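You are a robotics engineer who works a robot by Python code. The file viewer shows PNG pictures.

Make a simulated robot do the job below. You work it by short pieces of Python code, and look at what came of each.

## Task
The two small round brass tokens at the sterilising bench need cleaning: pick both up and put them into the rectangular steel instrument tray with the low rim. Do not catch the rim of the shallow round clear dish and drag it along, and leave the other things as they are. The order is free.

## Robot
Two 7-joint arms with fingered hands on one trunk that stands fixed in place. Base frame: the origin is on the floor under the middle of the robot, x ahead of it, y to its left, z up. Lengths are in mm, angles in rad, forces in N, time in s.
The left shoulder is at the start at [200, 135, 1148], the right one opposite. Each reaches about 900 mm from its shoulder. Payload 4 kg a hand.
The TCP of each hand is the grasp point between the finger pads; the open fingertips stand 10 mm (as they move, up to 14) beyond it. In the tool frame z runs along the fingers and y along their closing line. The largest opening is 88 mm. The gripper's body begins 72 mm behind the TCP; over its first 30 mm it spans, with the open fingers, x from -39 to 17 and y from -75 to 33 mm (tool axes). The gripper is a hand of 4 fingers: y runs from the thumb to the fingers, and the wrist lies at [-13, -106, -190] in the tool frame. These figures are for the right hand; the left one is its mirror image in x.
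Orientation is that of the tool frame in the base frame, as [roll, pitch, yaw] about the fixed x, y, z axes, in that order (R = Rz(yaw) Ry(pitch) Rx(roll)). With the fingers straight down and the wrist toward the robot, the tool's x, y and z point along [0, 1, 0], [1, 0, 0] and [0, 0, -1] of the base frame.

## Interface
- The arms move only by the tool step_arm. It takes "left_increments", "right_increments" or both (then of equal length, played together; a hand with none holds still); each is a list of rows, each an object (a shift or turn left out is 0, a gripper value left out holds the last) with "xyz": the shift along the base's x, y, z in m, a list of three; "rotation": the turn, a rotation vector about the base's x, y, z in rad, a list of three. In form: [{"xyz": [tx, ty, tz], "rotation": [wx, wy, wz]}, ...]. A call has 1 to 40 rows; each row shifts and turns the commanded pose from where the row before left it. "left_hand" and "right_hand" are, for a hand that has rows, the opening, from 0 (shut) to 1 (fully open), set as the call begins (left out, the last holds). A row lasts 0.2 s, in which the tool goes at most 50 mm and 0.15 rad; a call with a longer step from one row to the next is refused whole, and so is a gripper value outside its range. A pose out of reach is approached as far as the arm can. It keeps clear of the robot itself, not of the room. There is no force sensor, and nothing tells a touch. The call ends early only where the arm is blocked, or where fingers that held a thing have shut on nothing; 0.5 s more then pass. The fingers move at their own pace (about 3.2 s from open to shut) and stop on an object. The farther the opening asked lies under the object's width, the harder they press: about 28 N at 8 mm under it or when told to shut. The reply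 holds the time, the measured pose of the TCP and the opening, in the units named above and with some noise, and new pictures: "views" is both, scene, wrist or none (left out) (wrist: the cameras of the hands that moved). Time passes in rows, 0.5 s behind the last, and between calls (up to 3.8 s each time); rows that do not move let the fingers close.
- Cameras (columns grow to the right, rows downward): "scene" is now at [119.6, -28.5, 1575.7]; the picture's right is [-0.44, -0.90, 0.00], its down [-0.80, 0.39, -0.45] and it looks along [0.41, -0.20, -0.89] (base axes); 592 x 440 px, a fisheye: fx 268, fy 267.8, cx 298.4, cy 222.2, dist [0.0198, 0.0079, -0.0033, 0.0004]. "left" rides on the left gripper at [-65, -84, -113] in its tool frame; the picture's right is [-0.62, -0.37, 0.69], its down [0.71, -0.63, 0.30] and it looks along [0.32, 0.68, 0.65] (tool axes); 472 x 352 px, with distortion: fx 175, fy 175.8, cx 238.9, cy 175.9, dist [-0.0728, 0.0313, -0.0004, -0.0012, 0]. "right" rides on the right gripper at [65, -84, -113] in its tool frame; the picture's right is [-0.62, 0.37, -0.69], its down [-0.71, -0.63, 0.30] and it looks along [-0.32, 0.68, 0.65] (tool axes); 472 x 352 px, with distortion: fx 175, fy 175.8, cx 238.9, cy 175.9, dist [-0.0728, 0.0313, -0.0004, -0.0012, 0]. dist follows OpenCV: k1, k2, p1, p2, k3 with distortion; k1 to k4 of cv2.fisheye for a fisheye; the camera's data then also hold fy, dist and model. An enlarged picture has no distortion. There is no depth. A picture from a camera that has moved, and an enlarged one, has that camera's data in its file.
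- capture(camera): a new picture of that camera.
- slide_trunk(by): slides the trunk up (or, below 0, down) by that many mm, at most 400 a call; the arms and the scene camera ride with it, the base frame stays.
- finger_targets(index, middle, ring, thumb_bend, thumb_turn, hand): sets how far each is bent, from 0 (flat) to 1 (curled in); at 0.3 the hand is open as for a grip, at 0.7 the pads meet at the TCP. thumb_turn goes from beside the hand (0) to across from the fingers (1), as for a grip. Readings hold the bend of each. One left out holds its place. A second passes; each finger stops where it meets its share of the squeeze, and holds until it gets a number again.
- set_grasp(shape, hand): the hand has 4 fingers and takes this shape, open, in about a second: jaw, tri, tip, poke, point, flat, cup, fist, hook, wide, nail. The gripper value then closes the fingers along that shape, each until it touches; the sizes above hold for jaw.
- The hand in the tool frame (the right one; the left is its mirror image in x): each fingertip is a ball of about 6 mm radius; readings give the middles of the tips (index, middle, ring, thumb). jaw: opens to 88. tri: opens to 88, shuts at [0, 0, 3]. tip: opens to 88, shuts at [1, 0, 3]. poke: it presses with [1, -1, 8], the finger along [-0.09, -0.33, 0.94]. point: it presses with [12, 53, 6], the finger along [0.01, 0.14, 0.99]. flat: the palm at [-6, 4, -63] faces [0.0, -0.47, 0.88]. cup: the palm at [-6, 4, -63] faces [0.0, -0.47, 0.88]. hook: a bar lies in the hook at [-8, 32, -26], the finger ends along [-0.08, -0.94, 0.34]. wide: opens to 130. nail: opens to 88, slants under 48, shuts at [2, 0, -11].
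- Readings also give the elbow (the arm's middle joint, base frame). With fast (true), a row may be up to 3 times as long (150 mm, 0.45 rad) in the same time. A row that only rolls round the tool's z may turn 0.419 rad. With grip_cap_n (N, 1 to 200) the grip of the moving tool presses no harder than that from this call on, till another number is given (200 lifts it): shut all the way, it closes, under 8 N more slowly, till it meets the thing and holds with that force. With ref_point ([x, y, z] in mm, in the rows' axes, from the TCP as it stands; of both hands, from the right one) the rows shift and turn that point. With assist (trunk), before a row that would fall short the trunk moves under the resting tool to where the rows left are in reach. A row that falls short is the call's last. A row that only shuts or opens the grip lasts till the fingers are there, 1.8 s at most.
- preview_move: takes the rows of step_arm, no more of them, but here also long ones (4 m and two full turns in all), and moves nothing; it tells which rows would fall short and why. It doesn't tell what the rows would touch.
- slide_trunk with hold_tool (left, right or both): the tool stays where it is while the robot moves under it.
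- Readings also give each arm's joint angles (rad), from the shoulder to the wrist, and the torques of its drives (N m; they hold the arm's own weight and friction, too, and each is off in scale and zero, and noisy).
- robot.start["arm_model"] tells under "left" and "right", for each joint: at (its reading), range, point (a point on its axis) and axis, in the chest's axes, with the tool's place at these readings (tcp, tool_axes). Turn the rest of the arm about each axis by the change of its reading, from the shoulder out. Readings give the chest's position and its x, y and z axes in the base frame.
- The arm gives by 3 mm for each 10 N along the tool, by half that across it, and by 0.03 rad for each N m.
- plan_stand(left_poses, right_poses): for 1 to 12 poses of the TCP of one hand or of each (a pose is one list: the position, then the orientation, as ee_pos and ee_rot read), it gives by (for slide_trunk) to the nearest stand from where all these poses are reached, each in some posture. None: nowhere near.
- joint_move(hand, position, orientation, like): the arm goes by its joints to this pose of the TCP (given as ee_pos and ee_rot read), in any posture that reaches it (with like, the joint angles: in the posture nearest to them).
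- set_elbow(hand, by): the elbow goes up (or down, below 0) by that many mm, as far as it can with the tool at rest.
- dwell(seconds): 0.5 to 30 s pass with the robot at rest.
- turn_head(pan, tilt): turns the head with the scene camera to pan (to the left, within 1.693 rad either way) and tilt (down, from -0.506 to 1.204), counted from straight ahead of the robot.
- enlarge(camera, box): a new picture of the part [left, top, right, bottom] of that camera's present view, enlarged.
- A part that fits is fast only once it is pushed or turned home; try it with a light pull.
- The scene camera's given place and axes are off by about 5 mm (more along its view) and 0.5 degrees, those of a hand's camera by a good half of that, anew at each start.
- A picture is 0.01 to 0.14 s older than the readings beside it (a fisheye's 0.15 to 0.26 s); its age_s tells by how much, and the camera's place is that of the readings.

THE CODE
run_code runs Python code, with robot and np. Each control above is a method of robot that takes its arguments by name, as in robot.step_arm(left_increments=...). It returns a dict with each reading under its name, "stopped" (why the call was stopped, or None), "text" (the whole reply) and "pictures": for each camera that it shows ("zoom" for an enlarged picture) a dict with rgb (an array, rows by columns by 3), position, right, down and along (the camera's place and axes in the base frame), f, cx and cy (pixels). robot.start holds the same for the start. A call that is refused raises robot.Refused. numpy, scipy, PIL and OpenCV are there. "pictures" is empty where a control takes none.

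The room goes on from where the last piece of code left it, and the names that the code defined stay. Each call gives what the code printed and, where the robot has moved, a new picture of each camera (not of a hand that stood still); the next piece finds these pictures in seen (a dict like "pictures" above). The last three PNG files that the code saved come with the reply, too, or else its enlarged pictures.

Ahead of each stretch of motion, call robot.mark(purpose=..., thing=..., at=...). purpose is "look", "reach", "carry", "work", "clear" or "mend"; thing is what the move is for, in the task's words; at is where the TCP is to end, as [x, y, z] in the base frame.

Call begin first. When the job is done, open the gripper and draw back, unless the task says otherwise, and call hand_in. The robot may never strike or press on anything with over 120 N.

Request:
begin()

```text
The code runs in /workdir/runs/start0.
clock: 0.0
left_ee_pos: [548.5, 102.6, 1112.3]
left_ee_rot: [-3.14, -0.002, 1.572]
left_width: 87.5
left_shape: jaw
left_bend: [0.3, 0.3, 0.3, 0.3, 0.97]
left_fingertips: [[-5.6, 49.0, 2.0], [9.5, 50.4, 2.8], [23.0, 49.7, -0.2], [-0.4, -49.6, 0.9]]
left_joint angles: [0.138, -0.117, 0.208, 2.499, -0.183, 0.115, 0.25]
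left_joint torques: [0.73, -4.16, -0.31, -6.9, 0.01, -0.46, 0.03]
left_elbow: [196.5, 125.1, 1509.4]
right_ee_pos: [423.2, -314.1, 1141.8]
right_ee_rot: [-3.14, -0.001, 1.57]
right_width: 87.6
right_shape: jaw
right_bend: [0.3, 0.3, 0.3, 0.3, 0.97]
right_fingertips: [[4.7, 49.6, 1.7], [-8.5, 49.6, 2.5], [-23.5, 50.2, -0.4], [0.2, -50.2, 1.0]]
right_joint angles: [0.279, -0.291, -0.627, 2.492, 0.646, 0.571, -1.415]
right_joint torques: [-0.02, -1.44, 0.88, -6.22, 0.27, -0.04, -0.03]
right_elbow: [124.1, -134.6, 1501.0]
trunk travel left (down, up): [-603.0, 167.0]
chest position: [201.3, 0.1, 1147.1]
chest axes: [[1.0, -0.0002, -0.0009], [0.0002, 1.0, 0.0001], [0.0009, -0.0001, 1.0]]
head pan, tilt: [-0.454, 1.101]
at 0 s; pictures: scene, right, left
```

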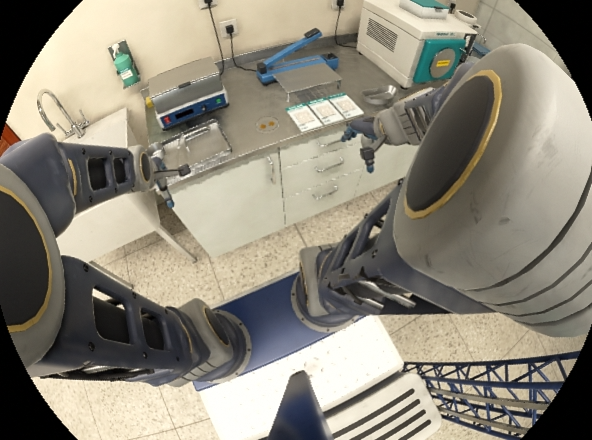

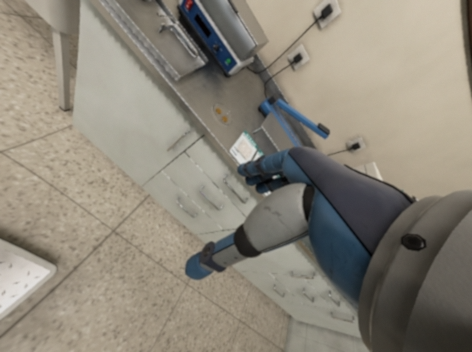

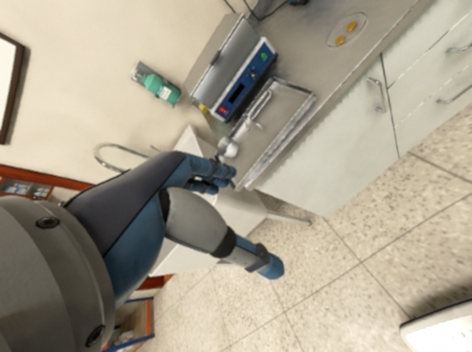

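```python
print(robot.start.keys())
for k,v in robot.start['pictures'].items():
    print(k,{a:b for a,b in v.items() if a!='rgb'})
z1=robot.enlarge(camera='scene',box=[140,90,300,210])
z2=robot.enlarge(camera='scene',box=[240,105,293,145])
z3=robot.enlarge(camera='left',box=[312,4,382,56])
for z in (z1,z2,z3):
    print(z['text'])
    print({a:b for a,b in z['pictures']['zoom'].items() if a!='rgb'}, z['pictures']['zoom']['rgb'].shape)
```

```text
dict_keys(['stopped', 'text', 'clock', 'left_ee_pos', 'left_ee_rot', 'left_width', 'left_shape', 'left_bend', 'left_fingertips', 'left_joint angles', 'left_joint torques', 'left_elbow', 'right_ee_pos', 'right_ee_rot', 'right_width', 'right_shape', 'right_bend', 'right_fingertips', 'right_joint angles', 'right_joint torques', 'right_elbow', 'trunk travel left (down, up)', 'chest position', 'chest axes', 'head pan, tilt', 'pictures', 'arm_model'])
scene {'position': array([ 119.6,  -28.5, 1575.7]), 'right': array([-4.378e-01, -8.991e-01,  3.000e-04]), 'down': array([-0.8021,  0.3904, -0.4518]), 'along': array([ 0.4061, -0.1981, -0.8921]), 'f': 268.0, 'cx': 298.4, 'cy': 222.2, 'fy': 267.8, 'dist': array([ 0.0198,  0.0079, -0.0033,  0.0004]), 'model': 'fisheye', 'age_s': 0.206}
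right {'position': array([ 338.4, -249.3, 1254. ]), 'right': array([ 0.3689, -0.62  ,  0.6925]), 'down': array([-0.631 , -0.7141, -0.3032]), 'along': array([ 0.6825, -0.3251, -0.6546]), 'f': 175.0, 'cx': 238.9, 'cy': 175.9, 'fy': 175.8, 'dist': array([-0.0728,  0.0313, -0.0004, -0.0012,  0.    ]), 'model': 'radial', 'age_s': 0.124}
left {'position': array([ 464. ,   37.9, 1227. ]), 'right': array([-0.3702, -0.619 , -0.6928]), 'down': array([-0.6303,  0.7152, -0.3022]), 'along': array([ 0.6824,  0.3247, -0.6548]), 'f': 175.0, 'cx': 238.9, 'cy': 175.9, 'fy': 175.8, 'dist': array([-0.0728,  0.0313, -0.0004, -0.0012,  0.    ]), 'model': 'radial', 'age_s': 0.122}
3.00 times; it has an f, cx and cy of its own
{'position': array([ 119.6,  -28.5, 1575.7]), 'right': array([-4.378e-01, -8.991e-01,  3.000e-04]), 'down': array([-0.8021,  0.3904, -0.4518]), 'along': array([ 0.4061, -0.1981, -0.8921]), 'f': 804.8, 'cx': 586.5, 'cy': 559.3, 'age_s': 0.206} (592, 592, 3)
8.24 times; it has an f, cx and cy of its own
{'position': array([ 119.6,  -28.5, 1575.7]), 'right': array([-4.378e-01, -8.991e-01,  3.000e-04]), 'down': array([-0.8021,  0.3904, -0.4518]), 'along': array([ 0.4061, -0.1981, -0.8921]), 'f': 2208.4, 'cx': 578.8, 'cy': 1144.9, 'age_s': 0.206} (592, 592, 3)
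6.38 times; it has an f, cx and cy of its own
{'position': array([ 464. ,   37.9, 1227. ]), 'right': array([-0.3702, -0.619 , -0.6928]), 'down': array([-0.6303,  0.7152, -0.3022]), 'along': array([ 0.6824,  0.3247, -0.6548]), 'f': 1117.0, 'cx': -484.9, 'cy': 1140.2, 'age_s': 0.122} (351, 472, 3)
at 0 s; pictures: 002_zoom.png, 003_zoom.png, 004_zoom.png
```

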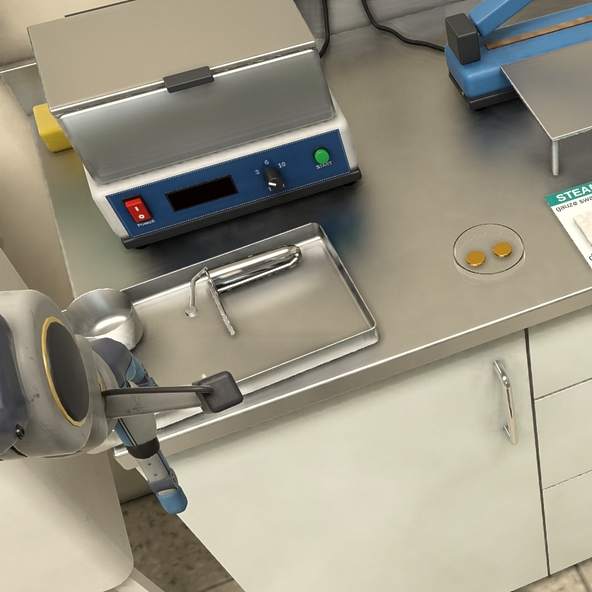

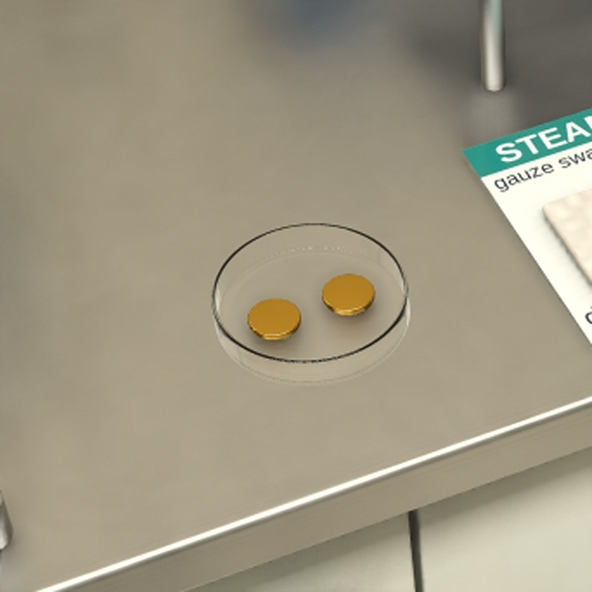

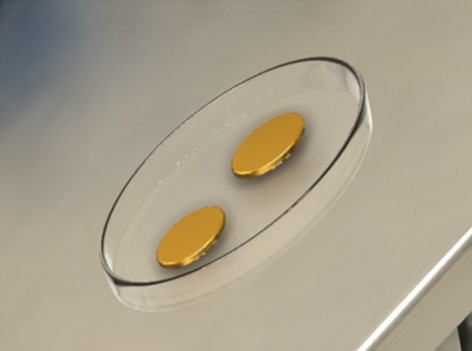

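```python
z4=robot.enlarge(camera='right',box=[197,94,249,133])
z5=robot.enlarge(camera='left',box=[190,60,350,200])
z6=robot.enlarge(camera='right',box=[100,0,240,105])
for z in (z4,z5,z6):
    print({a:b for a,b in z['pictures']['zoom'].items() if a!='rgb'}, z['pictures']['zoom']['rgb'].shape)
print(robot.start['arm_model'])
```

```text
{'position': array([ 338.4, -249.3, 1254. ]), 'right': array([ 0.3689, -0.62  ,  0.6925]), 'down': array([-0.631 , -0.7141, -0.3032]), 'along': array([ 0.6825, -0.3251, -0.6546]), 'f': 1533.4, 'cx': 377.1, 'cy': 726.6, 'age_s': 0.124} (351, 472, 3)
{'position': array([ 464. ,   37.9, 1227. ]), 'right': array([-0.3702, -0.619 , -0.6928]), 'down': array([-0.6303,  0.7152, -0.3022]), 'along': array([ 0.6824,  0.3247, -0.6548]), 'f': 423.5, 'cx': 156.2, 'cy': 291.0, 'age_s': 0.122} (351, 472, 3)
{'position': array([ 338.4, -249.3, 1254. ]), 'right': array([ 0.3689, -0.62  ,  0.6925]), 'down': array([-0.631 , -0.7141, -0.3032]), 'along': array([ 0.6825, -0.3251, -0.6546]), 'f': 552.0, 'cx': 461.4, 'cy': 575.8, 'age_s': 0.124} (351, 472, 3)
{'left': {'at': [0.1384, -0.11746, 0.20717, 2.49861, -0.18343, 0.11572, 0.25028], 'range': [[-2.16421, 2.16421], [-1.46608, 2.05949], [-2.56563, 2.56563], [0.03491, 2.56563], [-2.86234, 2.86234], [-2.00713, 2.00713], [-3.00197, 3.00197]], 'point': [[-0.9, 135.1, -149.6], [-1.1, 135.1, 0.4], [-13.7, 133.4, 107.8], [-6.6, 126.8, 362.6], [90.5, 121.4, 313.9], [240.0, 115.1, 156.2], [282.2, 115.1, 100.4]], 'axis': [[-0.0009, 0.0001, 1.0], [-0.138, 0.9904, -0.0002], [0.117, 0.0161, -0.993], [0.0673, 0.9974, 0.0241], [-0.6878, 0.0289, 0.7254], [0.1979, 0.9688, 0.1491], [-0.6025, 0.0003, 0.7981]], 'slides': [False, False, False, False, False, False, False], 'tcp': [346.1, 102.5, -33.5], 'tool_axes': [[0.0003, 1.0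, -0.0001], [1.0, -0.0003, 0.0008], [0.0008, -0.0001, -1.0]]}, 'right': {'at': [0.27873, -0.29164, -0.62745, 2.49216, 0.6449, 0.5702, -1.41529], 'range': [[-2.16421, 2.16421], [-1.46608, 2.05949], [-2.56563, 2.56563], [0.03491, 2.56563], [-2.86234, 2.86234], [-2.00713, 2.00713], [-3.00197, 3.00197]], 'point': [[-0.9, -134.9, -149.5], [-1.1, -134.9, 0.5], [-31.1, -126.3, 104.0], [-79.4, -135.1, 354.2], [-9.7, -210.8, 319.0], [115.0, -326.7, 183.9], [157.2, -326.7, 128.0]], 'axis': [[0.0009, -0.0001, -1.0], [0.2752, 0.9614, 0.0001], [-0.2773, 0.0792, 0.9575], [0.7632, 0.6236, 0.1694], [0.5738, -0.5334, -0.6215], [0.7885, 0.1548, 0.5952], [0.6025, -0.0002, -0.7981]], 'slides': [False, False, False, False, False, False, False], 'tcp': [221.0, -314.2, -5.8], 'tool_axes': [[0.0003, 1.0, -0.0001], [1.0, -0.0003, 0.0009], [0.0009, -0.0001, -1.0]]}}
at 0 s; pictures: 005_zoom.png, 006_zoom.png, 007_zoom.png
```

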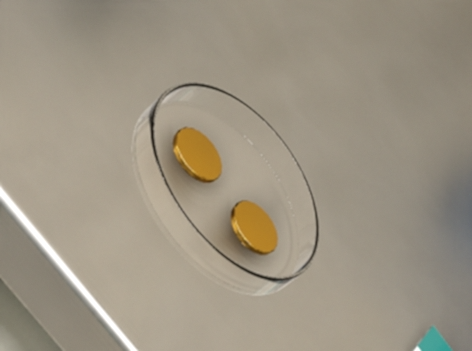

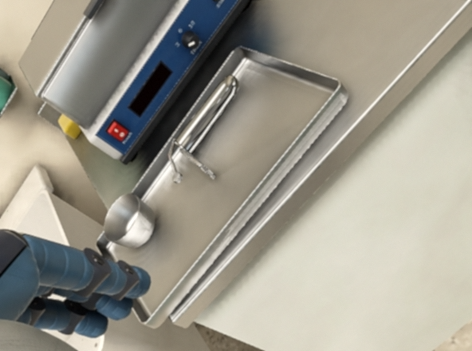

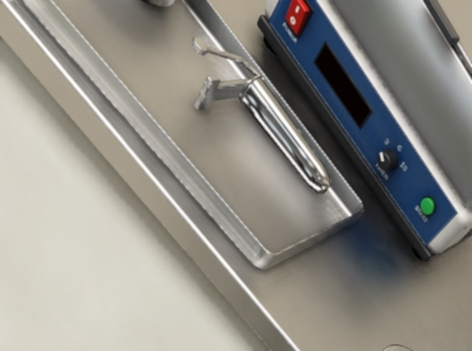

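```python
import cv2
from PIL import Image
from scipy.spatial.transform import Rotation as Rot
from scipy.optimize import least_squares
np.set_printoptions(precision=2,suppress=True,linewidth=150)
Z=lambda z:z['pictures']['zoom']
def ray(c,u,v):
    if 'dist' in c and c.get('dist') is not None:
        K=np.array([[c['f'],0,c['cx']],[0,c.get('fy',c['f']),c['cy']],[0,0,1.]])
        p=np.array([[[u,v]]],float)
        if c['model']=='fisheye': x,y=cv2.fisheye.undistortPoints(p,K,np.array(c['dist']))[0,0]
        else: x,y=cv2.undistortPoints(p,K,np.array(c['dist']))[0,0]
    else:
        x=(u-c['cx'])/c['f'];y=(v-c['cy'])/c['f']
    d=c['along']+x*c['right']+y*c['down']
    return np.array(c['position'],float),d/np.linalg.norm(d)
def tri(obs):
    A=np.zeros((3,3));b=np.zeros(3);rs=[ray(*o) for o in obs]
    for p,d in rs:
        M=np.eye(3)-np.outer(d,d);A+=M;b+=M@p
    X=np.linalg.solve(A,b)
    return X,[float(np.linalg.norm(np.cross(X-p,d)).round(1)) for p,d in rs]
def onz(c,u,v,z):
    p,d=ray(c,u,v);return p+d*(z-p[2])/d[2]
def proj(c,X):
    X=np.atleast_2d(X)-c['position']
    P=np.stack([X@c['right'],X@c['down'],X@c['along']],1)
    if c.get('dist') is not None:
        K=np.array([[c['f'],0,c['cx']],[0,c.get('fy',c['f']),c['cy']],[0,0,1.]])
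        if c['model']=='fisheye': return cv2.fisheye.projectPoints(P[:,None,:],np.zeros(3),np.zeros(3),K,np.array(c['dist']))[0][:,0]
        return cv2.projectPoints(P,np.zeros(3),np.zeros(3),K,np.array(c['dist']))[0][:,0]
    return np.stack([c['cx']+c['f']*P[:,0]/P[:,2],c['cy']+c['f']*P[:,1]/P[:,2]],1)
def tokens(c):
    hsv=cv2.cvtColor(np.ascontiguousarray(c['rgb']),cv2.COLOR_RGB2HSV)
    m=((hsv[...,0]>12)&(hsv[...,0]<28)&(hsv[...,1]>150)&(hsv[...,2]>120)).astype(np.uint8)
    m=cv2.morphologyEx(m,cv2.MORPH_OPEN,np.ones((3,3),np.uint8))
    cs,_=cv2.findContours(m,cv2.RETR_EXTERNAL,cv2.CHAIN_APPROX_NONE)
    return [(cv2.fitEllipse(k),k[:,0]) for k in cs if len(k)>30]
for z in (z2,z3,z4):
    print([np.round(np.r_[e[0],e[1],e[2]],1) for e,k in tokens(Z(z))])
S,L,Rr=Z(z2),Z(z3),Z(z4)
print(tri([(S,274,317),(L,190,235),(Rr,199,154)]))
print(tri([(S,348.5,292.5),(L,268,143),(Rr,256,226)]))
print(tri([(L,190,235),(Rr,199,154)]))
print(tri([(L,268,143),(Rr,256,226)]))
for n,c in (('S',S),('L',L),('R',Rr)):
    im=Image.fromarray(c['rgb'])
    if n=='S': im=im.crop((190,200,430,400)).resize((960,800),Image.BICUBIC)
    if n=='L': im=im.crop((80,40,400,330)).resize((960,870),Image.BICUBIC)
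    if n=='R': im=im.crop((110,70,350,310)).resize((960,960),Image.BICUBIC)
    im.save(f'big{n}.png')
```

```text
[array([273.9, 318.5,  39.5,  50.4,  84.4]), array([347.8, 293.9,  38.9,  50.1,  86.3])]
[array([190.4, 237.3,  39.1,  79. ,  49.6]), array([267.1, 144.9,  37.6,  86.4,  49.8])]
[array([254.1, 226.6,  33.9,  56.6, 141.9]), array([197.4, 153.7,  34. ,  59.1, 141.1])]
(array([ 887.86, -242.59,  860.35]), [8.1, 5.0, 3.3])
(array([ 887.79, -278.91,  860.13]), [8.2, 4.8, 3.6])
(array([ 893.48, -240.72,  859.82]), [0.1, 0.1])
(array([ 892.94, -277.04,  860.05]), [0.1, 0.1])
at 0 s; pictures: bigS.png, bigL.png, bigR.png
```

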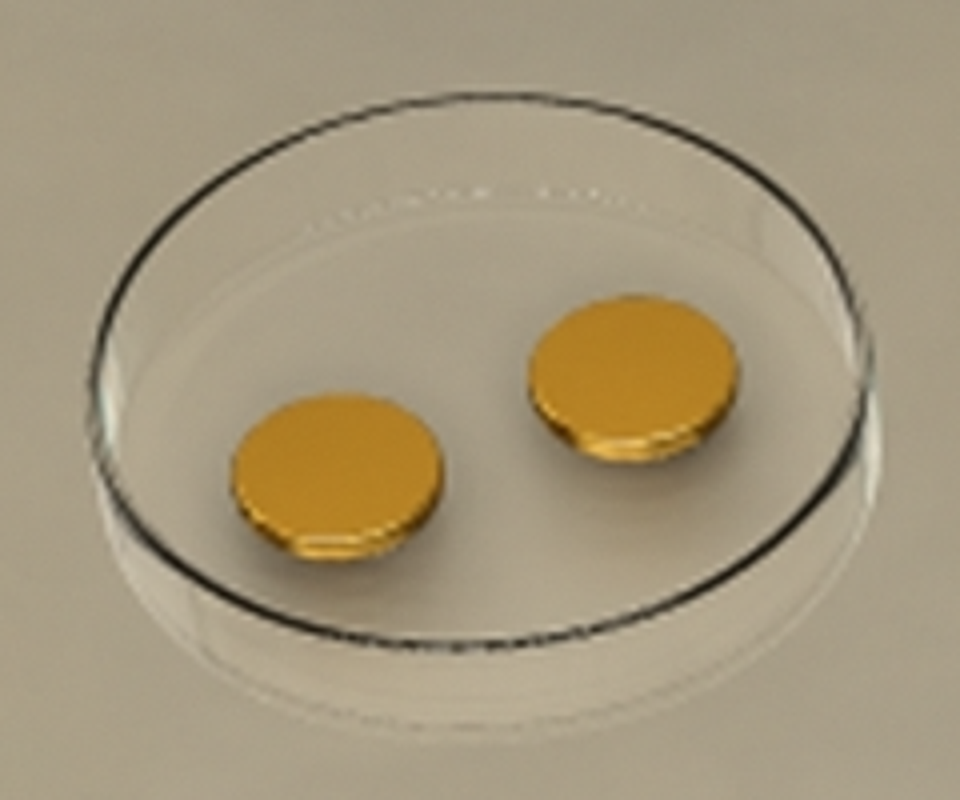

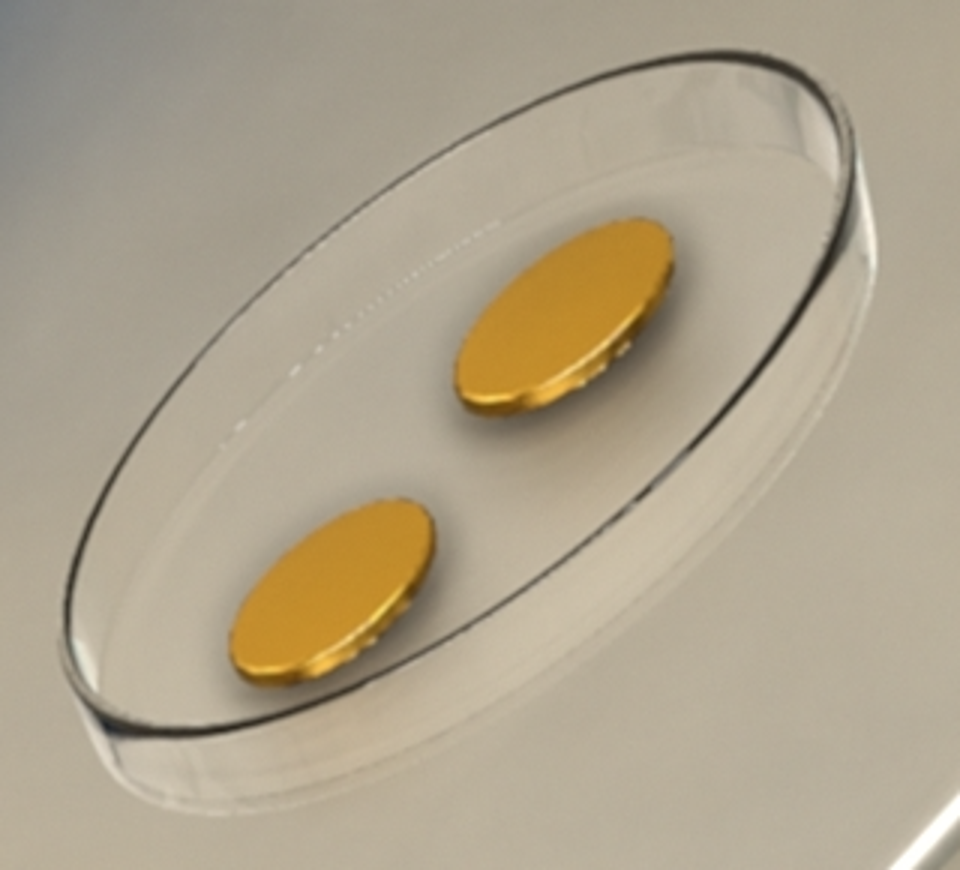

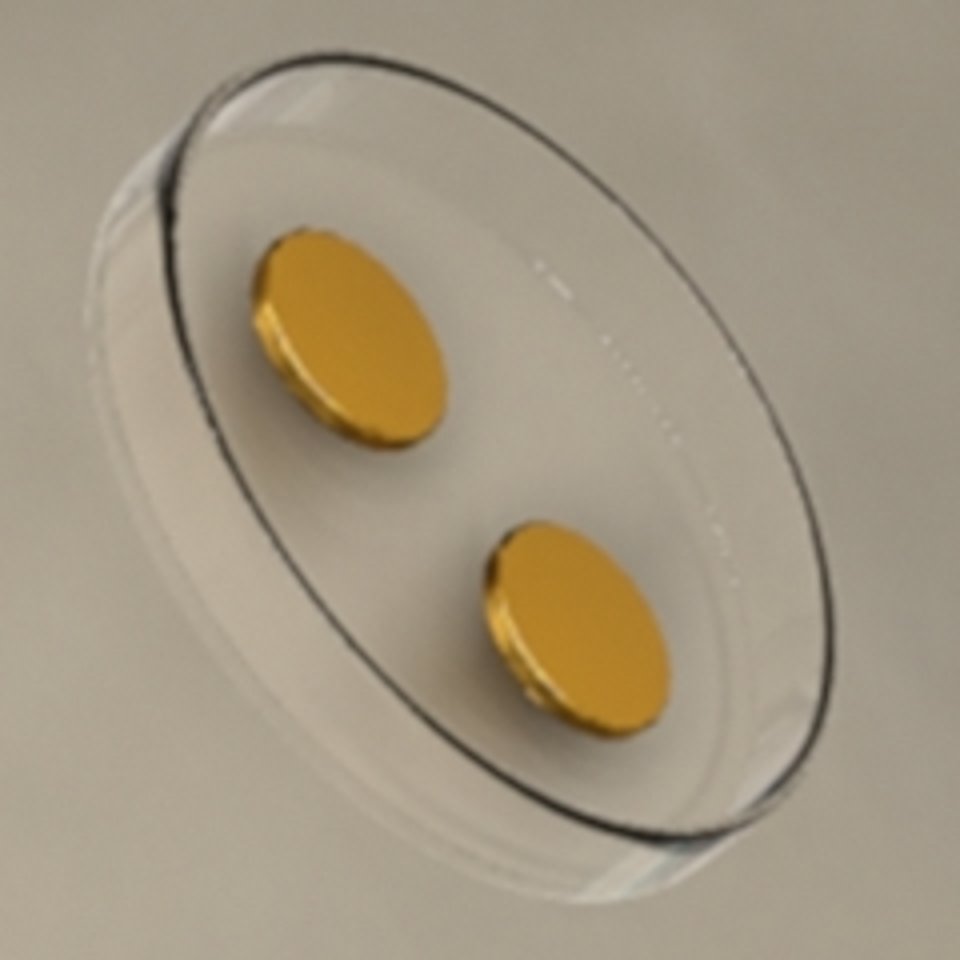

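```python
def circ(P):
    A=np.c_[2*P[:,0],2*P[:,1],np.ones(len(P))];s=np.linalg.lstsq(A,(P[:,:2]**2).sum(1),rcond=None)[0]
    r=np.sqrt(s[2]+s[0]**2+s[1]**2)
    return np.array([s[0],s[1],r,np.std(np.hypot(P[:,0]-s[0],P[:,1]-s[1]))])
def conv(pts,o,s): return [((x+.5)/s-.5+o[0],(y+.5)/s-.5+o[1]) for x,y in pts]
rimS=conv([(500,95),(300,138),(160,245),(95,385),(140,515),(260,605),(450,648),(650,613),(810,500),(867,380),(800,215),(680,128)],(190,200),4)
rimL=conv([(720,55),(550,102),(350,218),(160,405),(68,610),(100,710),(180,733),(400,665),(640,500),(810,290),(850,160),(810,82)],(80,40),3)
rimR=conv([(340,58),(500,113),(650,240),(780,440),(830,650),(795,775),(690,838),(540,795),(350,640),(215,430),(168,210),(215,100)],(110,70),4)
for z in (860,865,868,871):
    print(z)
    for c,r in ((S,rimS),(L,rimL),(Rr,rimR)):
        print(circ(np.array([onz(c,u,v,z) for u,v in r])))
botS=conv([(110,520),(200,650),(460,742),(740,660),(870,510)],(190,200),4)
botL=conv([(110,765),(210,815),(450,757),(700,570),(850,350),(877,260)],(80,40),3)
botR=conv([(100,220),(85,310),(160,560),(350,790),(580,903),(680,880)],(110,70),4)
for z in (848,852,856):
    print('bot',z)
    for c,r in ((S,botS),(L,botL),(Rr,botR)):
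        print(circ(np.array([onz(c,u,v,z) for u,v in r])))
tS=[conv([(338,393),(232,470),(330,540),(442,465),(265,415),(415,418),(410,518),(258,518)],(190,200),4),conv([(636,295),(529,370),(630,441),(738,368),(560,318),(710,320),(708,418),(555,418)],(190,200),4)]
tL=[conv([(400,498),(433,525),(395,605),(330,655),(265,673),(231,645),(270,567),(335,518)],(80,40),3),conv([(640,217),(673,245),(630,322),(560,378),(485,398),(455,372),(500,293),(570,238)],(80,40),3)]
tR=[conv([(310,229),(390,270),(446,380),(400,437),(320,395),(266,300)],(110,70),4),conv([(540,521),(620,565),(670,670),(625,727),(545,683),(497,590)],(110,70),4)]
for c,t in ((S,tS),(L,tL),(Rr,tR)):
    print('tok',[circ(np.array([onz(c,u,v,860) for u,v in r])) for r in t])
S1,L1,R1=Z(z1),Z(z5),Z(z6)
print('tray front right top',tri([(L1,341,84),(R1,266,253)]),onz(S1,378,329,875))
print('tray back right top',tri([(L1,240,47),(R1,363,208)]),onz(S1,317,223,875))
print('tray front left',onz(L1,146,322,875),'back left',onz(L1,98,240,875))
print('instr end',tri([(L1,232,80),(R1,324,187)]), 'instr tip',tri([(L1,213,177),(R1,199,106)]))
print('bench edge',onz(L1,172,318,852),onz(L1,452,0,852),onz(R1,298,350,852))
print('heater', tri([(L1,118,131),(R1,296,14)]), onz(S1,358,180,855),onz(S1,128,248,855))
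print('pouch',onz(S,465,150,853),'leg',onz(S,493,88,853))
```

```text
860
[ 886.94 -267.45   43.26    0.38]
[ 902.17 -264.59   44.52    0.37]
[ 903.53 -258.9    44.55    0.37]
865
[ 881.58 -265.78   42.95    0.38]
[ 896.2  -260.47   43.91    0.36]
[ 896.36 -258.78   43.99    0.36]
868
[ 878.36 -264.78   42.77    0.38]
[ 892.62 -258.     43.55    0.36]
[ 892.05 -258.71   43.65    0.36]
871
[ 875.15 -263.78   42.59    0.38]
[ 889.03 -255.52   43.18    0.36]
[ 887.75 -258.63   43.31    0.36]
bot 848
[ 886.49 -267.19   44.02    0.36]
[ 898.71 -262.29   44.33    0.47]
[ 903.04 -258.79   45.97    0.21]
bot 852
[ 882.27 -265.88   43.78    0.36]
[ 894.12 -259.12   43.86    0.46]
[ 897.47 -258.7    45.51    0.21]
bot 856
[ 878.05 -264.57   43.53    0.36]
[ 889.53 -255.95   43.39    0.46]
[ 891.91 -258.6    45.06    0.21]
tok [array([ 879.78, -246.79,   11.58,    0.2 ]), array([ 879.39, -282.76,   11.61,    0.18])]
tok [array([ 893.44, -240.58,   12.01,    0.23]), array([ 893.4 , -277.12,   11.81,    0.14])]
tok [array([ 893.34, -240.27,   11.85,    0.09]), array([ 893.1 , -276.84,   11.91,    0.06])]
tray front right top (array([817.03, -87.77, 880.32]), [1.4, 1.4]) [807.59 -99.12 875.  ]
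tray back right top (array([1010.17,  -79.99,  880.45]), [0.4, 0.4]) [1004.06  -88.43  875.  ]
tray front left [807.97 246.87 875.  ] back left [1008.4   255.64  875.  ]
instr end (array([986.25, -41.95, 872.14]), [1.8, 1.8]) instr tip (array([907.05,  65.07, 858.91]), [0.1, 0.1])
bench edge [800.69 223.92 852.  ] [ 809.15 -203.4   852.  ] [ 792.79 -167.03  852.  ]
heater (array([1080.4 ,  109.36,  916.88]), [1.0, 1.0]) [1083.46 -163.06  855.  ] [1089.66  135.34  855.  ]
pouch [ 948.76 -372.38  853.  ] leg [ 982.47 -402.75  853.  ]
at 0 s; pictures: none, as the robot has not moved
```

```python
p0=np.array(robot.start['right_ee_pos'])
pts=[p0,[860,-250,980],[893,-241,900],[893,-241,855],[893,-241,920],[885,15,920],[885,15,857]]
rows=[{'xyz':list((np.array(b,float)-np.array(a,float))/1000)} for a,b in zip(pts[:-1],pts[1:])]
print(robot.preview_move(right_increments=rows)['text'])
print(robot.plan_stand(right_poses=[[893,-277,850,-np.pi,0,np.pi/2],[885,15,850,-np.pi,0,np.pi/2]])['text'])
```

```text
every row is in reach
right fingertips at the last pose, as now bent (base frame): [[933.0, 20.0, 855.0], [934.0, 6.0, 854.0], [934.0, -8.0, 857.0], [834.0, 15.0, 856.0]]
by: -100.0
at 0 s; pictures: scene
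```

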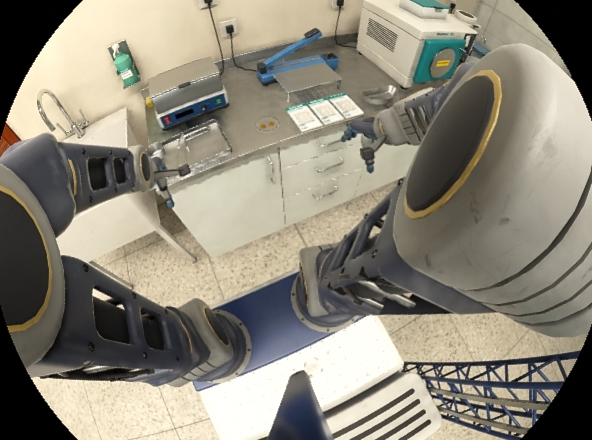

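```python
def prev(pts):
    rows=[{'xyz':list((np.array(b,float)-np.array(a,float))/1000)} for a,b in zip(pts[:-1],pts[1:])]
    return robot.preview_move(right_increments=rows)['text']
print(prev([p0,[860,-250,980],[893,-241,900],[893,-241,845],[893,-241,920],[875,15,920],[875,15,850],[875,15,920],[893,-277,920],[893,-277,845],[893,-277,920],[875,-25,920],[875,-25,850]]))
print(prev([p0,[860,-250,980],[893,-277,845],[920,-277,845],[940,-277,845],[960,-277,845],[980,-277,845]]))
print(prev([p0,[860,-250,980],[893,-241,920],[875,15,920],[875,15,850],[900,15,850],[920,15,850],[940,15,850],[960,15,850]]))
for p in ([893,-277,850],[893,-241,850],[875,15,850],[870,-25,850]):
    print(p,robot.plan_stand(right_poses=[p+[-np.pi,0,np.pi/2]])['text'])
```

```text
every row is in reach
right fingertips at the last pose, as now bent (base frame): [[923.0, -20.0, 848.0], [924.0, -34.0, 847.0], [924.0, -48.0, 850.0], [824.0, -25.0, 849.0]]
right hand would fall short: row 6 (row 6: the arm is stretched; short by 18.0 mm and 0.0 rad; no clear posture reaches the last pose from here; with assist the robot looks for a place from which the rows are in reach)
right fingertips at the last pose, as now bent (base frame): [[1028.0, -272.0, 843.0], [1029.0, -286.0, 842.0], [1029.0, -300.0, 845.0], [929.0, -277.0, 844.0]]
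every row is in reach
right fingertips at the last pose, as now bent (base frame): [[1008.0, 20.0, 848.0], [1009.0, 6.0, 847.0], [1009.0, -8.0, 850.0], [909.0, 15.0, 849.0]]
[893, -277, 850] by: -100.0
[893, -241, 850] by: -100.0
[875, 15, 850] by: -100.0
[870, -25, 850] by: -100.0
at 0 s; pictures: scene
```

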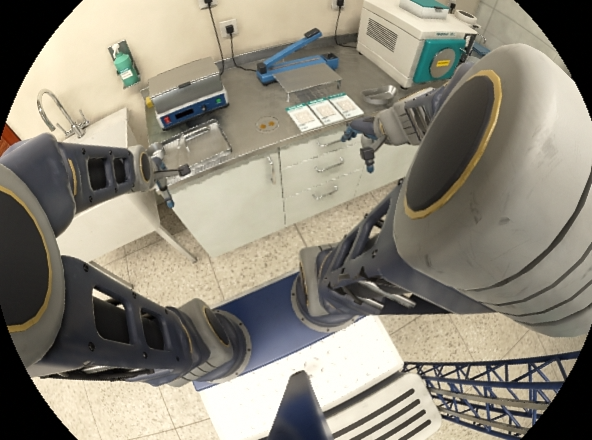

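```python
R0=np.array([[0,1,0],[1,0,0],[0,0,-1.]]).T
def path_rows(pts,vmax=45,n=None):
    # smooth Bezier through control points, eased speed
    pts=np.array(pts,float);t=np.linspace(0,1,400)
    from math import comb
    k=len(pts)-1
    B=sum(comb(k,i)*((1-t)**(k-i)*t**i)[:,None]*pts[i] for i in range(k+1))
    s=np.r_[0,np.cumsum(np.linalg.norm(np.diff(B,axis=0),axis=1))]
    n=n or max(2,int(np.ceil(s[-1]*1.5/vmax)))
    u=np.linspace(0,1,n+1);u=(3*u**2-2*u**3)*s[-1]
    P=np.stack([np.interp(u,s,B[:,j]) for j in range(3)],1)
    return [{'xyz':[float(x) for x in d/1000]} for d in np.diff(P,axis=0)]
def tipsw(r):
    R=Rot.from_euler('xyz',r['right_ee_rot']).as_matrix()
    return np.array(r['right_ee_pos'])+np.array(r['right_fingertips'])@R.T
def show(r):
    print('stopped',r['stopped'])
    for k in ('clock','right_ee_pos','right_ee_rot','right_width','right_bend','right_fingertips','right_joint angles','right_joint torques','right_elbow','chest position'): print(k,np.array(r[k]).tolist())
    print('tips base',tipsw(r))
hover=np.array([885,-241,935.])
robot.mark(purpose='reach',thing='first brass token',at=[893,-241,855])
r=robot.set_grasp(shape='nail',hand='right');show(r)
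r=robot.step_arm(right_increments=path_rows([p0,[800,-250,1060],hover]),right_hand=35/88,views='both');show(r)
cmd=hover.copy(); r_h=r
```

```text
stopped None
clock 0.9
right_ee_pos [423.5, -313.7, 1142.2]
right_ee_rot [-3.14, -0.001, 1.57]
right_width 88.0
right_bend [0.31, 0.9, 0.91, 0.33, 0.97]
right_fingertips [[-0.1, 49.0, 1.6], [-8.1, -2.7, -35.0], [-21.2, -6.7, -41.5], [0.2, -50.2, 1.0]]
right_joint angles [0.281, -0.291, -0.625, 2.492, 0.642, 0.571, -1.41]
right_joint torques [0.0, -1.44, 0.92, -6.12, 0.29, -0.05, -0.04]
right_elbow [124.1, -134.6, 1501.0]
chest position [201.3, 0.2, 1147.1]
tips base [[ 472.5  -313.84 1140.52]
 [ 420.85 -321.83 1177.2 ]
 [ 416.85 -334.94 1183.69]
 [ 373.3  -313.46 1141.28]]
stopped None
clock 5.8
right_ee_pos [885.1, -239.2, 934.8]
right_ee_rot [-3.14, -0.001, 1.57]
right_width 36.3
right_bend [0.63, 0.93, 0.95, 0.42, 1.0]
right_fingertips [[1.6, 23.1, -11.1], [-8.0, -2.7, -39.9], [-20.8, -5.1, -45.0], [0.7, -25.1, -12.2]]
right_joint angles [-0.042, 1.052, -0.435, 1.283, 1.237, 0.429, -1.114]
right_joint torques [-0.42, -21.02, -2.05, -5.64, 0.27, -0.24, -0.06]
right_elbow [530.0, -137.3, 1295.7]
chest position [201.5, 0.4, 1147.0]
tips base [[ 908.22 -237.63  945.86]
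 [ 882.46 -247.24  974.7 ]
 [ 880.06 -260.04  979.79]
 [ 860.02 -238.49  947.04]]
at 6 s; pictures: scene, right
```

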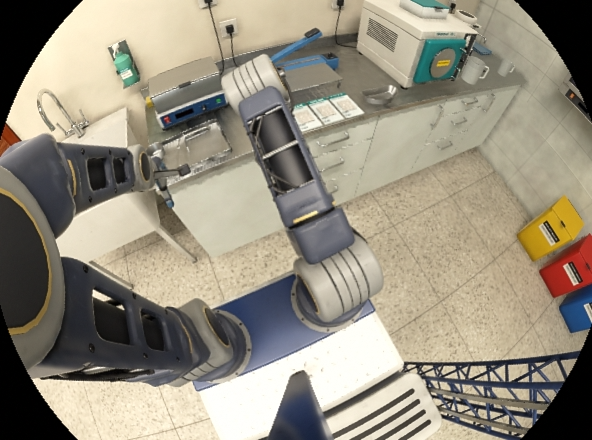

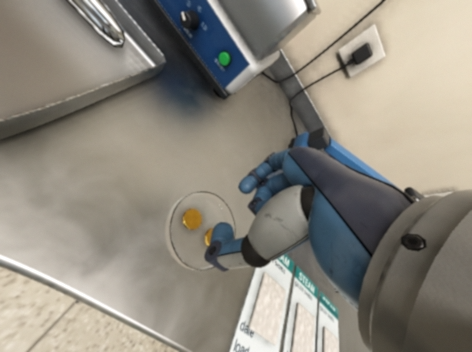

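```python
a1=robot.enlarge(camera='right',box=[150,165,290,280])
a2=robot.enlarge(camera='left',box=[285,0,385,75])
for z in (a1,a2):
    print(z.keys())
    print({a:b for a,b in Z(z).items() if a!='rgb'})
def overlay(c,name,pts=(),circles=(),s=2):
    im=cv2.resize(np.ascontiguousarray(c['rgb']),None,fx=s,fy=s,interpolation=cv2.INTER_CUBIC)
    f=lambda p:tuple(int(round(((x+.5)*s-.5)*8)) for x in p)
    for P in pts:
        q=proj(c,P)[0];cv2.circle(im,f(q),16,(255,0,0),-1,cv2.LINE_AA,3)
        d=P-c['position'];d/=np.linalg.norm(d);e1=np.cross(d,[0,0,1]);e1/=np.linalg.norm(e1);e2=np.cross(d,e1)
        for t in np.linspace(0,2*np.pi,25):
            cv2.circle(im,f(proj(c,P+6*(e1*np.cos(t)+e2*np.sin(t)))[0]),6,(255,0,0),-1,cv2.LINE_AA,3)
    for x,y,z,rr in circles:
        for t in np.linspace(0,2*np.pi,37):
            cv2.circle(im,f(proj(c,np.array([x+rr*np.cos(t),y+rr*np.sin(t),z]))[0]),7,(0,255,0),-1,cv2.LINE_AA,3)
    Image.fromarray(im).save(name)
C=[(893.4,-240.5,860,12),(893.2,-277,860,12),(892.4,-258.4,868,43.6)]
overlay(Z(a1),'o1.png',tipsw(r)[[0,3]],C);overlay(Z(a2),'o2.png',tipsw(r)[[0,3]],C)
```

```text
dict_keys(['stopped', 'text', '2.97 times; it has an f, cx and cy of its own', 'pictures'])
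{'position': array([ 800.6, -172.5, 1047.9]), 'right': array([ 0.37, -0.62,  0.69]), 'down': array([-0.63, -0.71, -0.3 ]), 'along': array([ 0.68, -0.32, -0.65]), 'f': 519.1, 'cx': 293.9, 'cy': 32.5, 'age_s': 0.115}
dict_keys(['stopped', 'text', '4.40 times; it has an f, cx and cy of its own', 'pictures'])
{'position': array([ 464.4,   38.2, 1227.2]), 'right': array([-0.37, -0.62, -0.69]), 'down': array([-0.63,  0.72, -0.3 ]), 'along': array([ 0.68,  0.32, -0.66]), 'f': 770.0, 'cx': -205.2, 'cy': 803.8, 'age_s': 0.113}
at 6 s; pictures: o1.png, o2.png
```

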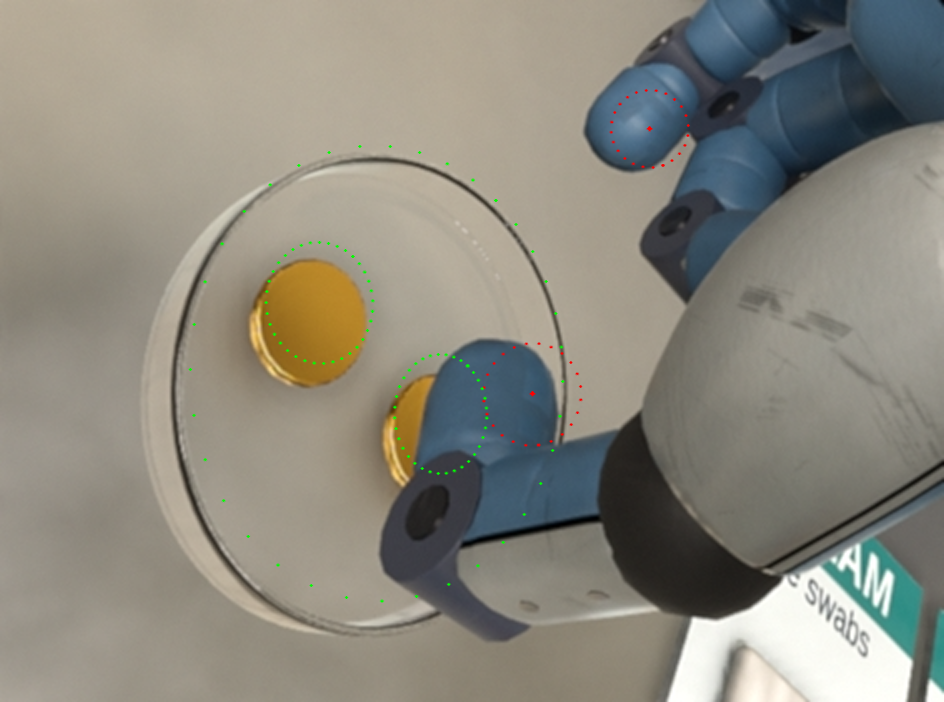

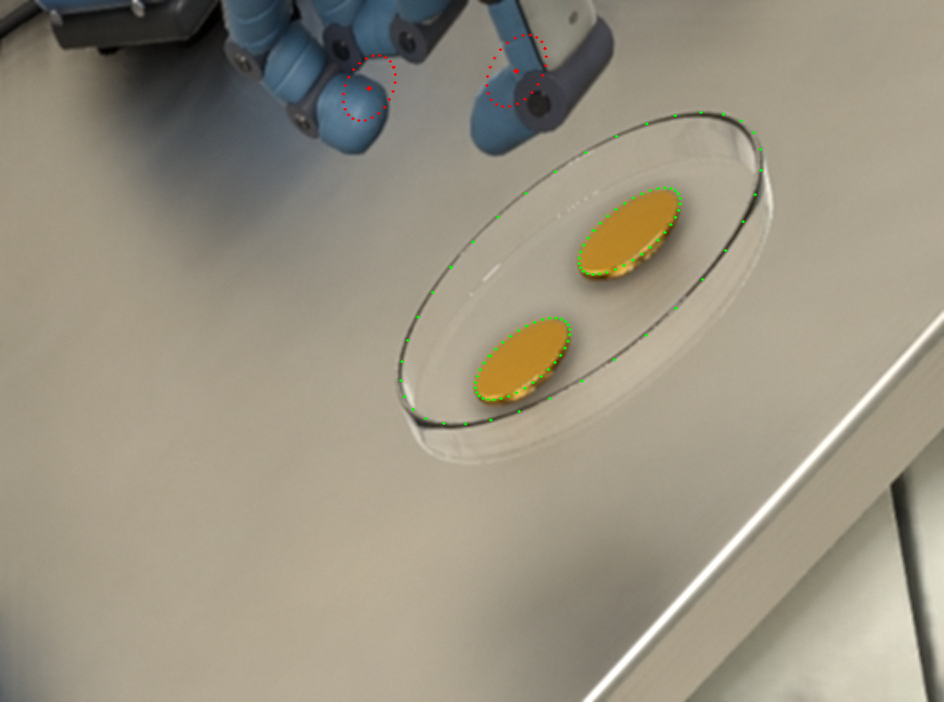

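```python
A1,A2=Z(a1),Z(a2)
h=lambda x,y:((x+.5)/2-.5,(y+.5)/2-.5)
print('tok1',tri([(A1,*h(314,319)),(A2,*h(523,358))]))
print('tok1 R-R',tri([(A1,*h(314,319)),(Rr,199,154)]))
print('index',tri([(A1,*h(637,120)),(A2,*h(353,115))]))
print('thumb',tri([(A1,*h(497,395)),(A2,*h(503,118))]))
print('thumb pin',tri([(A1,*h(426,512)),(A2,*h(538,103))]))
print('index pin',tri([(A1,*h(659,44)),(A2,*h(302,122))]))
print('ring pin',tri([(A1,*h(676,221)),(A2,*h(408,41))]))
print('mid pin',tri([(A1,*h(724,104)),(A2,*h(340,47))]))
print('screw',tri([(A1,*h(530,606)),(A2,*h(574,18))]))
rim=[h(*p) for p in [(370,157),(470,192),(540,285),(564,390),(400,632),(300,615),(220,530),(179,400),(200,270),(280,180)]]
tk=[h(*p) for p in [(312,259),(350,277),(367,322),(350,368),(318,379),(280,362),(261,318),(278,273)]]
for z in (856,860,864,868,872): print(z,circ(np.array([onz(A1,u,v,z) for u,v in rim])),circ(np.array([onz(A1,u,v,z-8) for u,v in tk])))
c=robot.capture(camera='right');print(c['text'],c.keys())
a3=robot.enlarge(camera='right',box=[195,165,275,275])
a4=robot.enlarge(camera='left',box=[305,0,355,35])
```

```text
tok1 (array([ 888.53, -239.15,  863.43]), [1.1, 1.1])
tok1 R-R (array([ 888.34, -240.54,  863.11]), [0.3, 0.3])
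index (array([ 914.  , -237.15,  940.4 ]), [1.5, 1.5])
thumb (array([ 859.93, -235.04,  941.72]), [2.2, 2.2])
thumb pin (array([ 839.01, -228.06,  951.84]), [1.7, 1.7])
index pin (array([ 929.07, -233.75,  941.97]), [1.3, 1.3])
ring pin (array([ 887.53, -238.41,  958.14]), [1.6, 1.6])
mid pin (array([ 916.68, -241.64,  954.24]), [1.4, 1.4])
screw (array([ 834.08, -236.45,  962.58]), [1.8, 1.8])
856 [ 894.7  -265.46   47.58    0.64] [ 895.83 -246.16   12.54    0.29]
860 [ 892.74 -263.53   46.59    0.63] [ 893.92 -244.69   12.29    0.28]
864 [ 890.77 -261.59   45.6     0.61] [ 892.02 -243.21   12.04    0.28]
868 [ 888.81 -259.65   44.61    0.6 ] [ 890.11 -241.74   11.78    0.27]
872 [ 886.85 -257.71   43.61    0.59] [ 888.2  -240.26   11.53    0.27]
taken dict_keys(['stopped', 'text', 'taken', 'pictures'])
at 6 s; pictures: 025_zoom.png, 026_zoom.png
```

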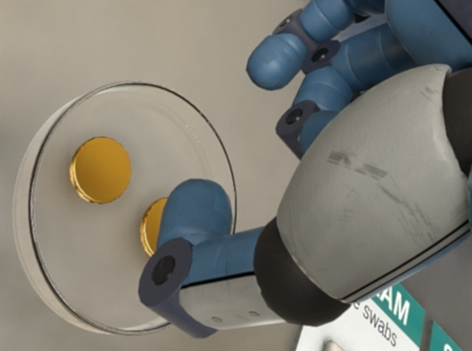

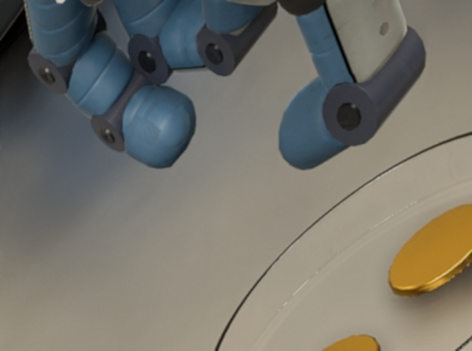

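```python
np.set_printoptions(precision=4)
for c_ in (robot.start['pictures']['right'],r_h['pictures']['right'],A1,c['pictures']['right'],Z(a3)):
    print(c_['position'],c_['right'],c_['down'],c_['along'])
for c_ in (robot.start['pictures']['left'],A2,Z(a4)):
    print(c_['position'],c_['right'],c_['down'],c_['along'])
print(r_h['text'])
print(robot.preview_move(right_increments=[{'xyz':[0,0,0]}])['text'])
np.set_printoptions(precision=2)
```

```text
[ 338.4 -249.3 1254. ] [ 0.3689 -0.62    0.6925] [-0.631  -0.7141 -0.3032] [ 0.6825 -0.3251 -0.6546]
[ 800.6 -172.5 1047.9] [ 0.3685 -0.6207  0.6921] [-0.6303 -0.714  -0.3047] [ 0.6833 -0.3239 -0.6543]
[ 800.6 -172.5 1047.9] [ 0.3685 -0.6207  0.6921] [-0.6303 -0.714  -0.3047] [ 0.6833 -0.3239 -0.6543]
[ 800.6 -172.5 1047.9] [ 0.3685 -0.6207  0.6921] [-0.6303 -0.714  -0.3047] [ 0.6833 -0.3239 -0.6543]
[ 800.6 -172.5 1047.9] [ 0.3685 -0.6207  0.6921] [-0.6303 -0.714  -0.3047] [ 0.6833 -0.3239 -0.6543]
[ 464.    37.9 1227. ] [-0.3702 -0.619  -0.6928] [-0.6303  0.7152 -0.3022] [ 0.6824  0.3247 -0.6548]
[ 464.4   38.2 1227.2] [-0.3709 -0.6189 -0.6925] [-0.6306  0.7152 -0.3015] [ 0.6818  0.3248 -0.6555]
[ 464.4   38.2 1227.2] [-0.3709 -0.6189 -0.6925] [-0.6306  0.7152 -0.3015] [ 0.6818  0.3248 -0.6555]
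clock: 5.8
left_ee_pos: [548.7, 102.9, 1112.5]
left_ee_rot: [-3.14, -0.002, 1.572]
left_width: 87.5
left_shape: jaw
left_bend: [0.3, 0.3, 0.3, 0.3, 0.97]
left_fingertips: [[-5.6, 49.0, 2.0], [9.5, 50.4, 2.8], [23.0, 49.7, -0.2], [-0.4, -49.6, 0.9]]
left_joint angles: [0.131, -0.12, 0.199, 2.498, -0.178, 0.12, 0.243]
left_joint torques: [0.68, -4.1, -0.27, -6.93, -0.01, -0.46, 0.02]
left_elbow: [193.2, 127.1, 1511.8]
right_ee_pos: [885.1, -239.2, 934.8]
right_ee_rot: [-3.14, -0.001, 1.57]
right_width: 36.3
right_shape: nail
right_bend: [0.63, 0.93, 0.95, 0.42, 1.0]
right_fingertips: [[1.6, 23.1, -11.1], [-8.0, -2.7, -39.9], [-20.8, -5.1, -45.0], [0.7, -25.1, -12.2]]
right_joint angles: [-0.042, 1.052, -0.435, 1.283, 1.237, 0.429, -1.114]
right_joint torques: [-0.42, -21.02, -2.05, -5.64, 0.27, -0.24, -0.06]
right_elbow: [530.0, -137.3, 1295.7]
right joints allow a turn about the tool's z of: [1.571, -1.047]
trunk travel left (down, up): [-603.0, 167.0]
chest position: [201.5, 0.4, 1147.0]
chest axes: [[1.0, 0.0, -0.0015], [0.0, 1.0, 0.0001], [0.0015, -0.0001, 1.0]]
head pan, tilt: [-0.454, 1.101]
every row is in reach
right fingertips at the last pose, as now bent (base frame): [[907.0, -240.0, 946.0], [881.0, -249.0, 975.0], [878.0, -262.0, 981.0], [860.0, -240.0, 947.0]]
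at 6 s; pictures: scene
```

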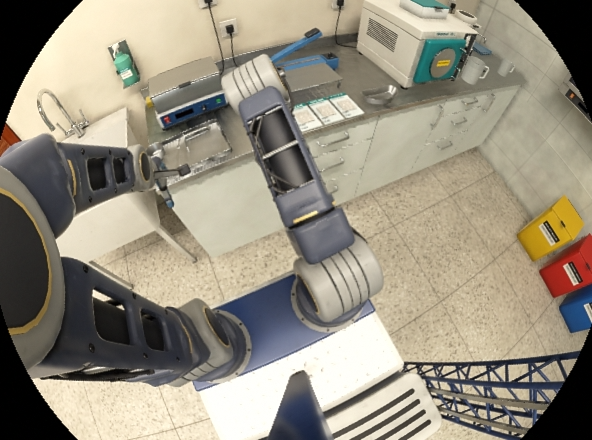

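```python
def go(target,via=(),n=None,vmax=45,**kw):
    global cmd
    target=np.array(target,float)
    r=robot.step_arm(right_increments=path_rows([cmd,*via,target],vmax=vmax,n=n),**kw)
    cmd=target.copy();show(r);return r
r=go([888.5,-244.5,880],n=5,views='wrist');r_l=r
b1=robot.enlarge(camera='right',box=[160,145,300,270])
b2=robot.enlarge(camera='left',box=[310,0,382,56])
print(Z(b1)['position'])
C=[(888.5,-240,863.2,11.8),(888.3,-276.3,863.2,11.8),(887.5,-258.2,871,43.6)]
overlay(Z(b1),'o1.png',tipsw(r)[[0,3]],C);overlay(Z(b2),'o2.png',tipsw(r)[[0,3]],C)
```

```text
stopped None
clock 7.1
right_ee_pos [889.1, -245.1, 879.0]
right_ee_rot [-3.14, -0.001, 1.57]
right_width 36.3
right_bend [0.63, 0.93, 0.95, 0.42, 1.0]
right_fingertips [[1.6, 23.1, -11.1], [-8.0, -2.7, -39.9], [-20.8, -5.1, -45.0], [0.7, -25.1, -12.2]]
right_joint angles [0.005, 1.159, -0.377, 1.229, 1.337, 0.379, -1.232]
right_joint torques [0.19, -21.87, -1.82, -5.38, 0.26, -0.2, -0.05]
right_elbow [548.1, -150.0, 1261.1]
chest position [201.5, 0.4, 1147.2]
tips base [[ 912.22 -243.53  890.06]
 [ 886.46 -253.14  918.9 ]
 [ 884.06 -265.94  923.99]
 [ 864.02 -244.39  891.24]]
[ 804.2 -178.5  993. ]
at 7 s; pictures: scene, right, o1.png, o2.png
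```

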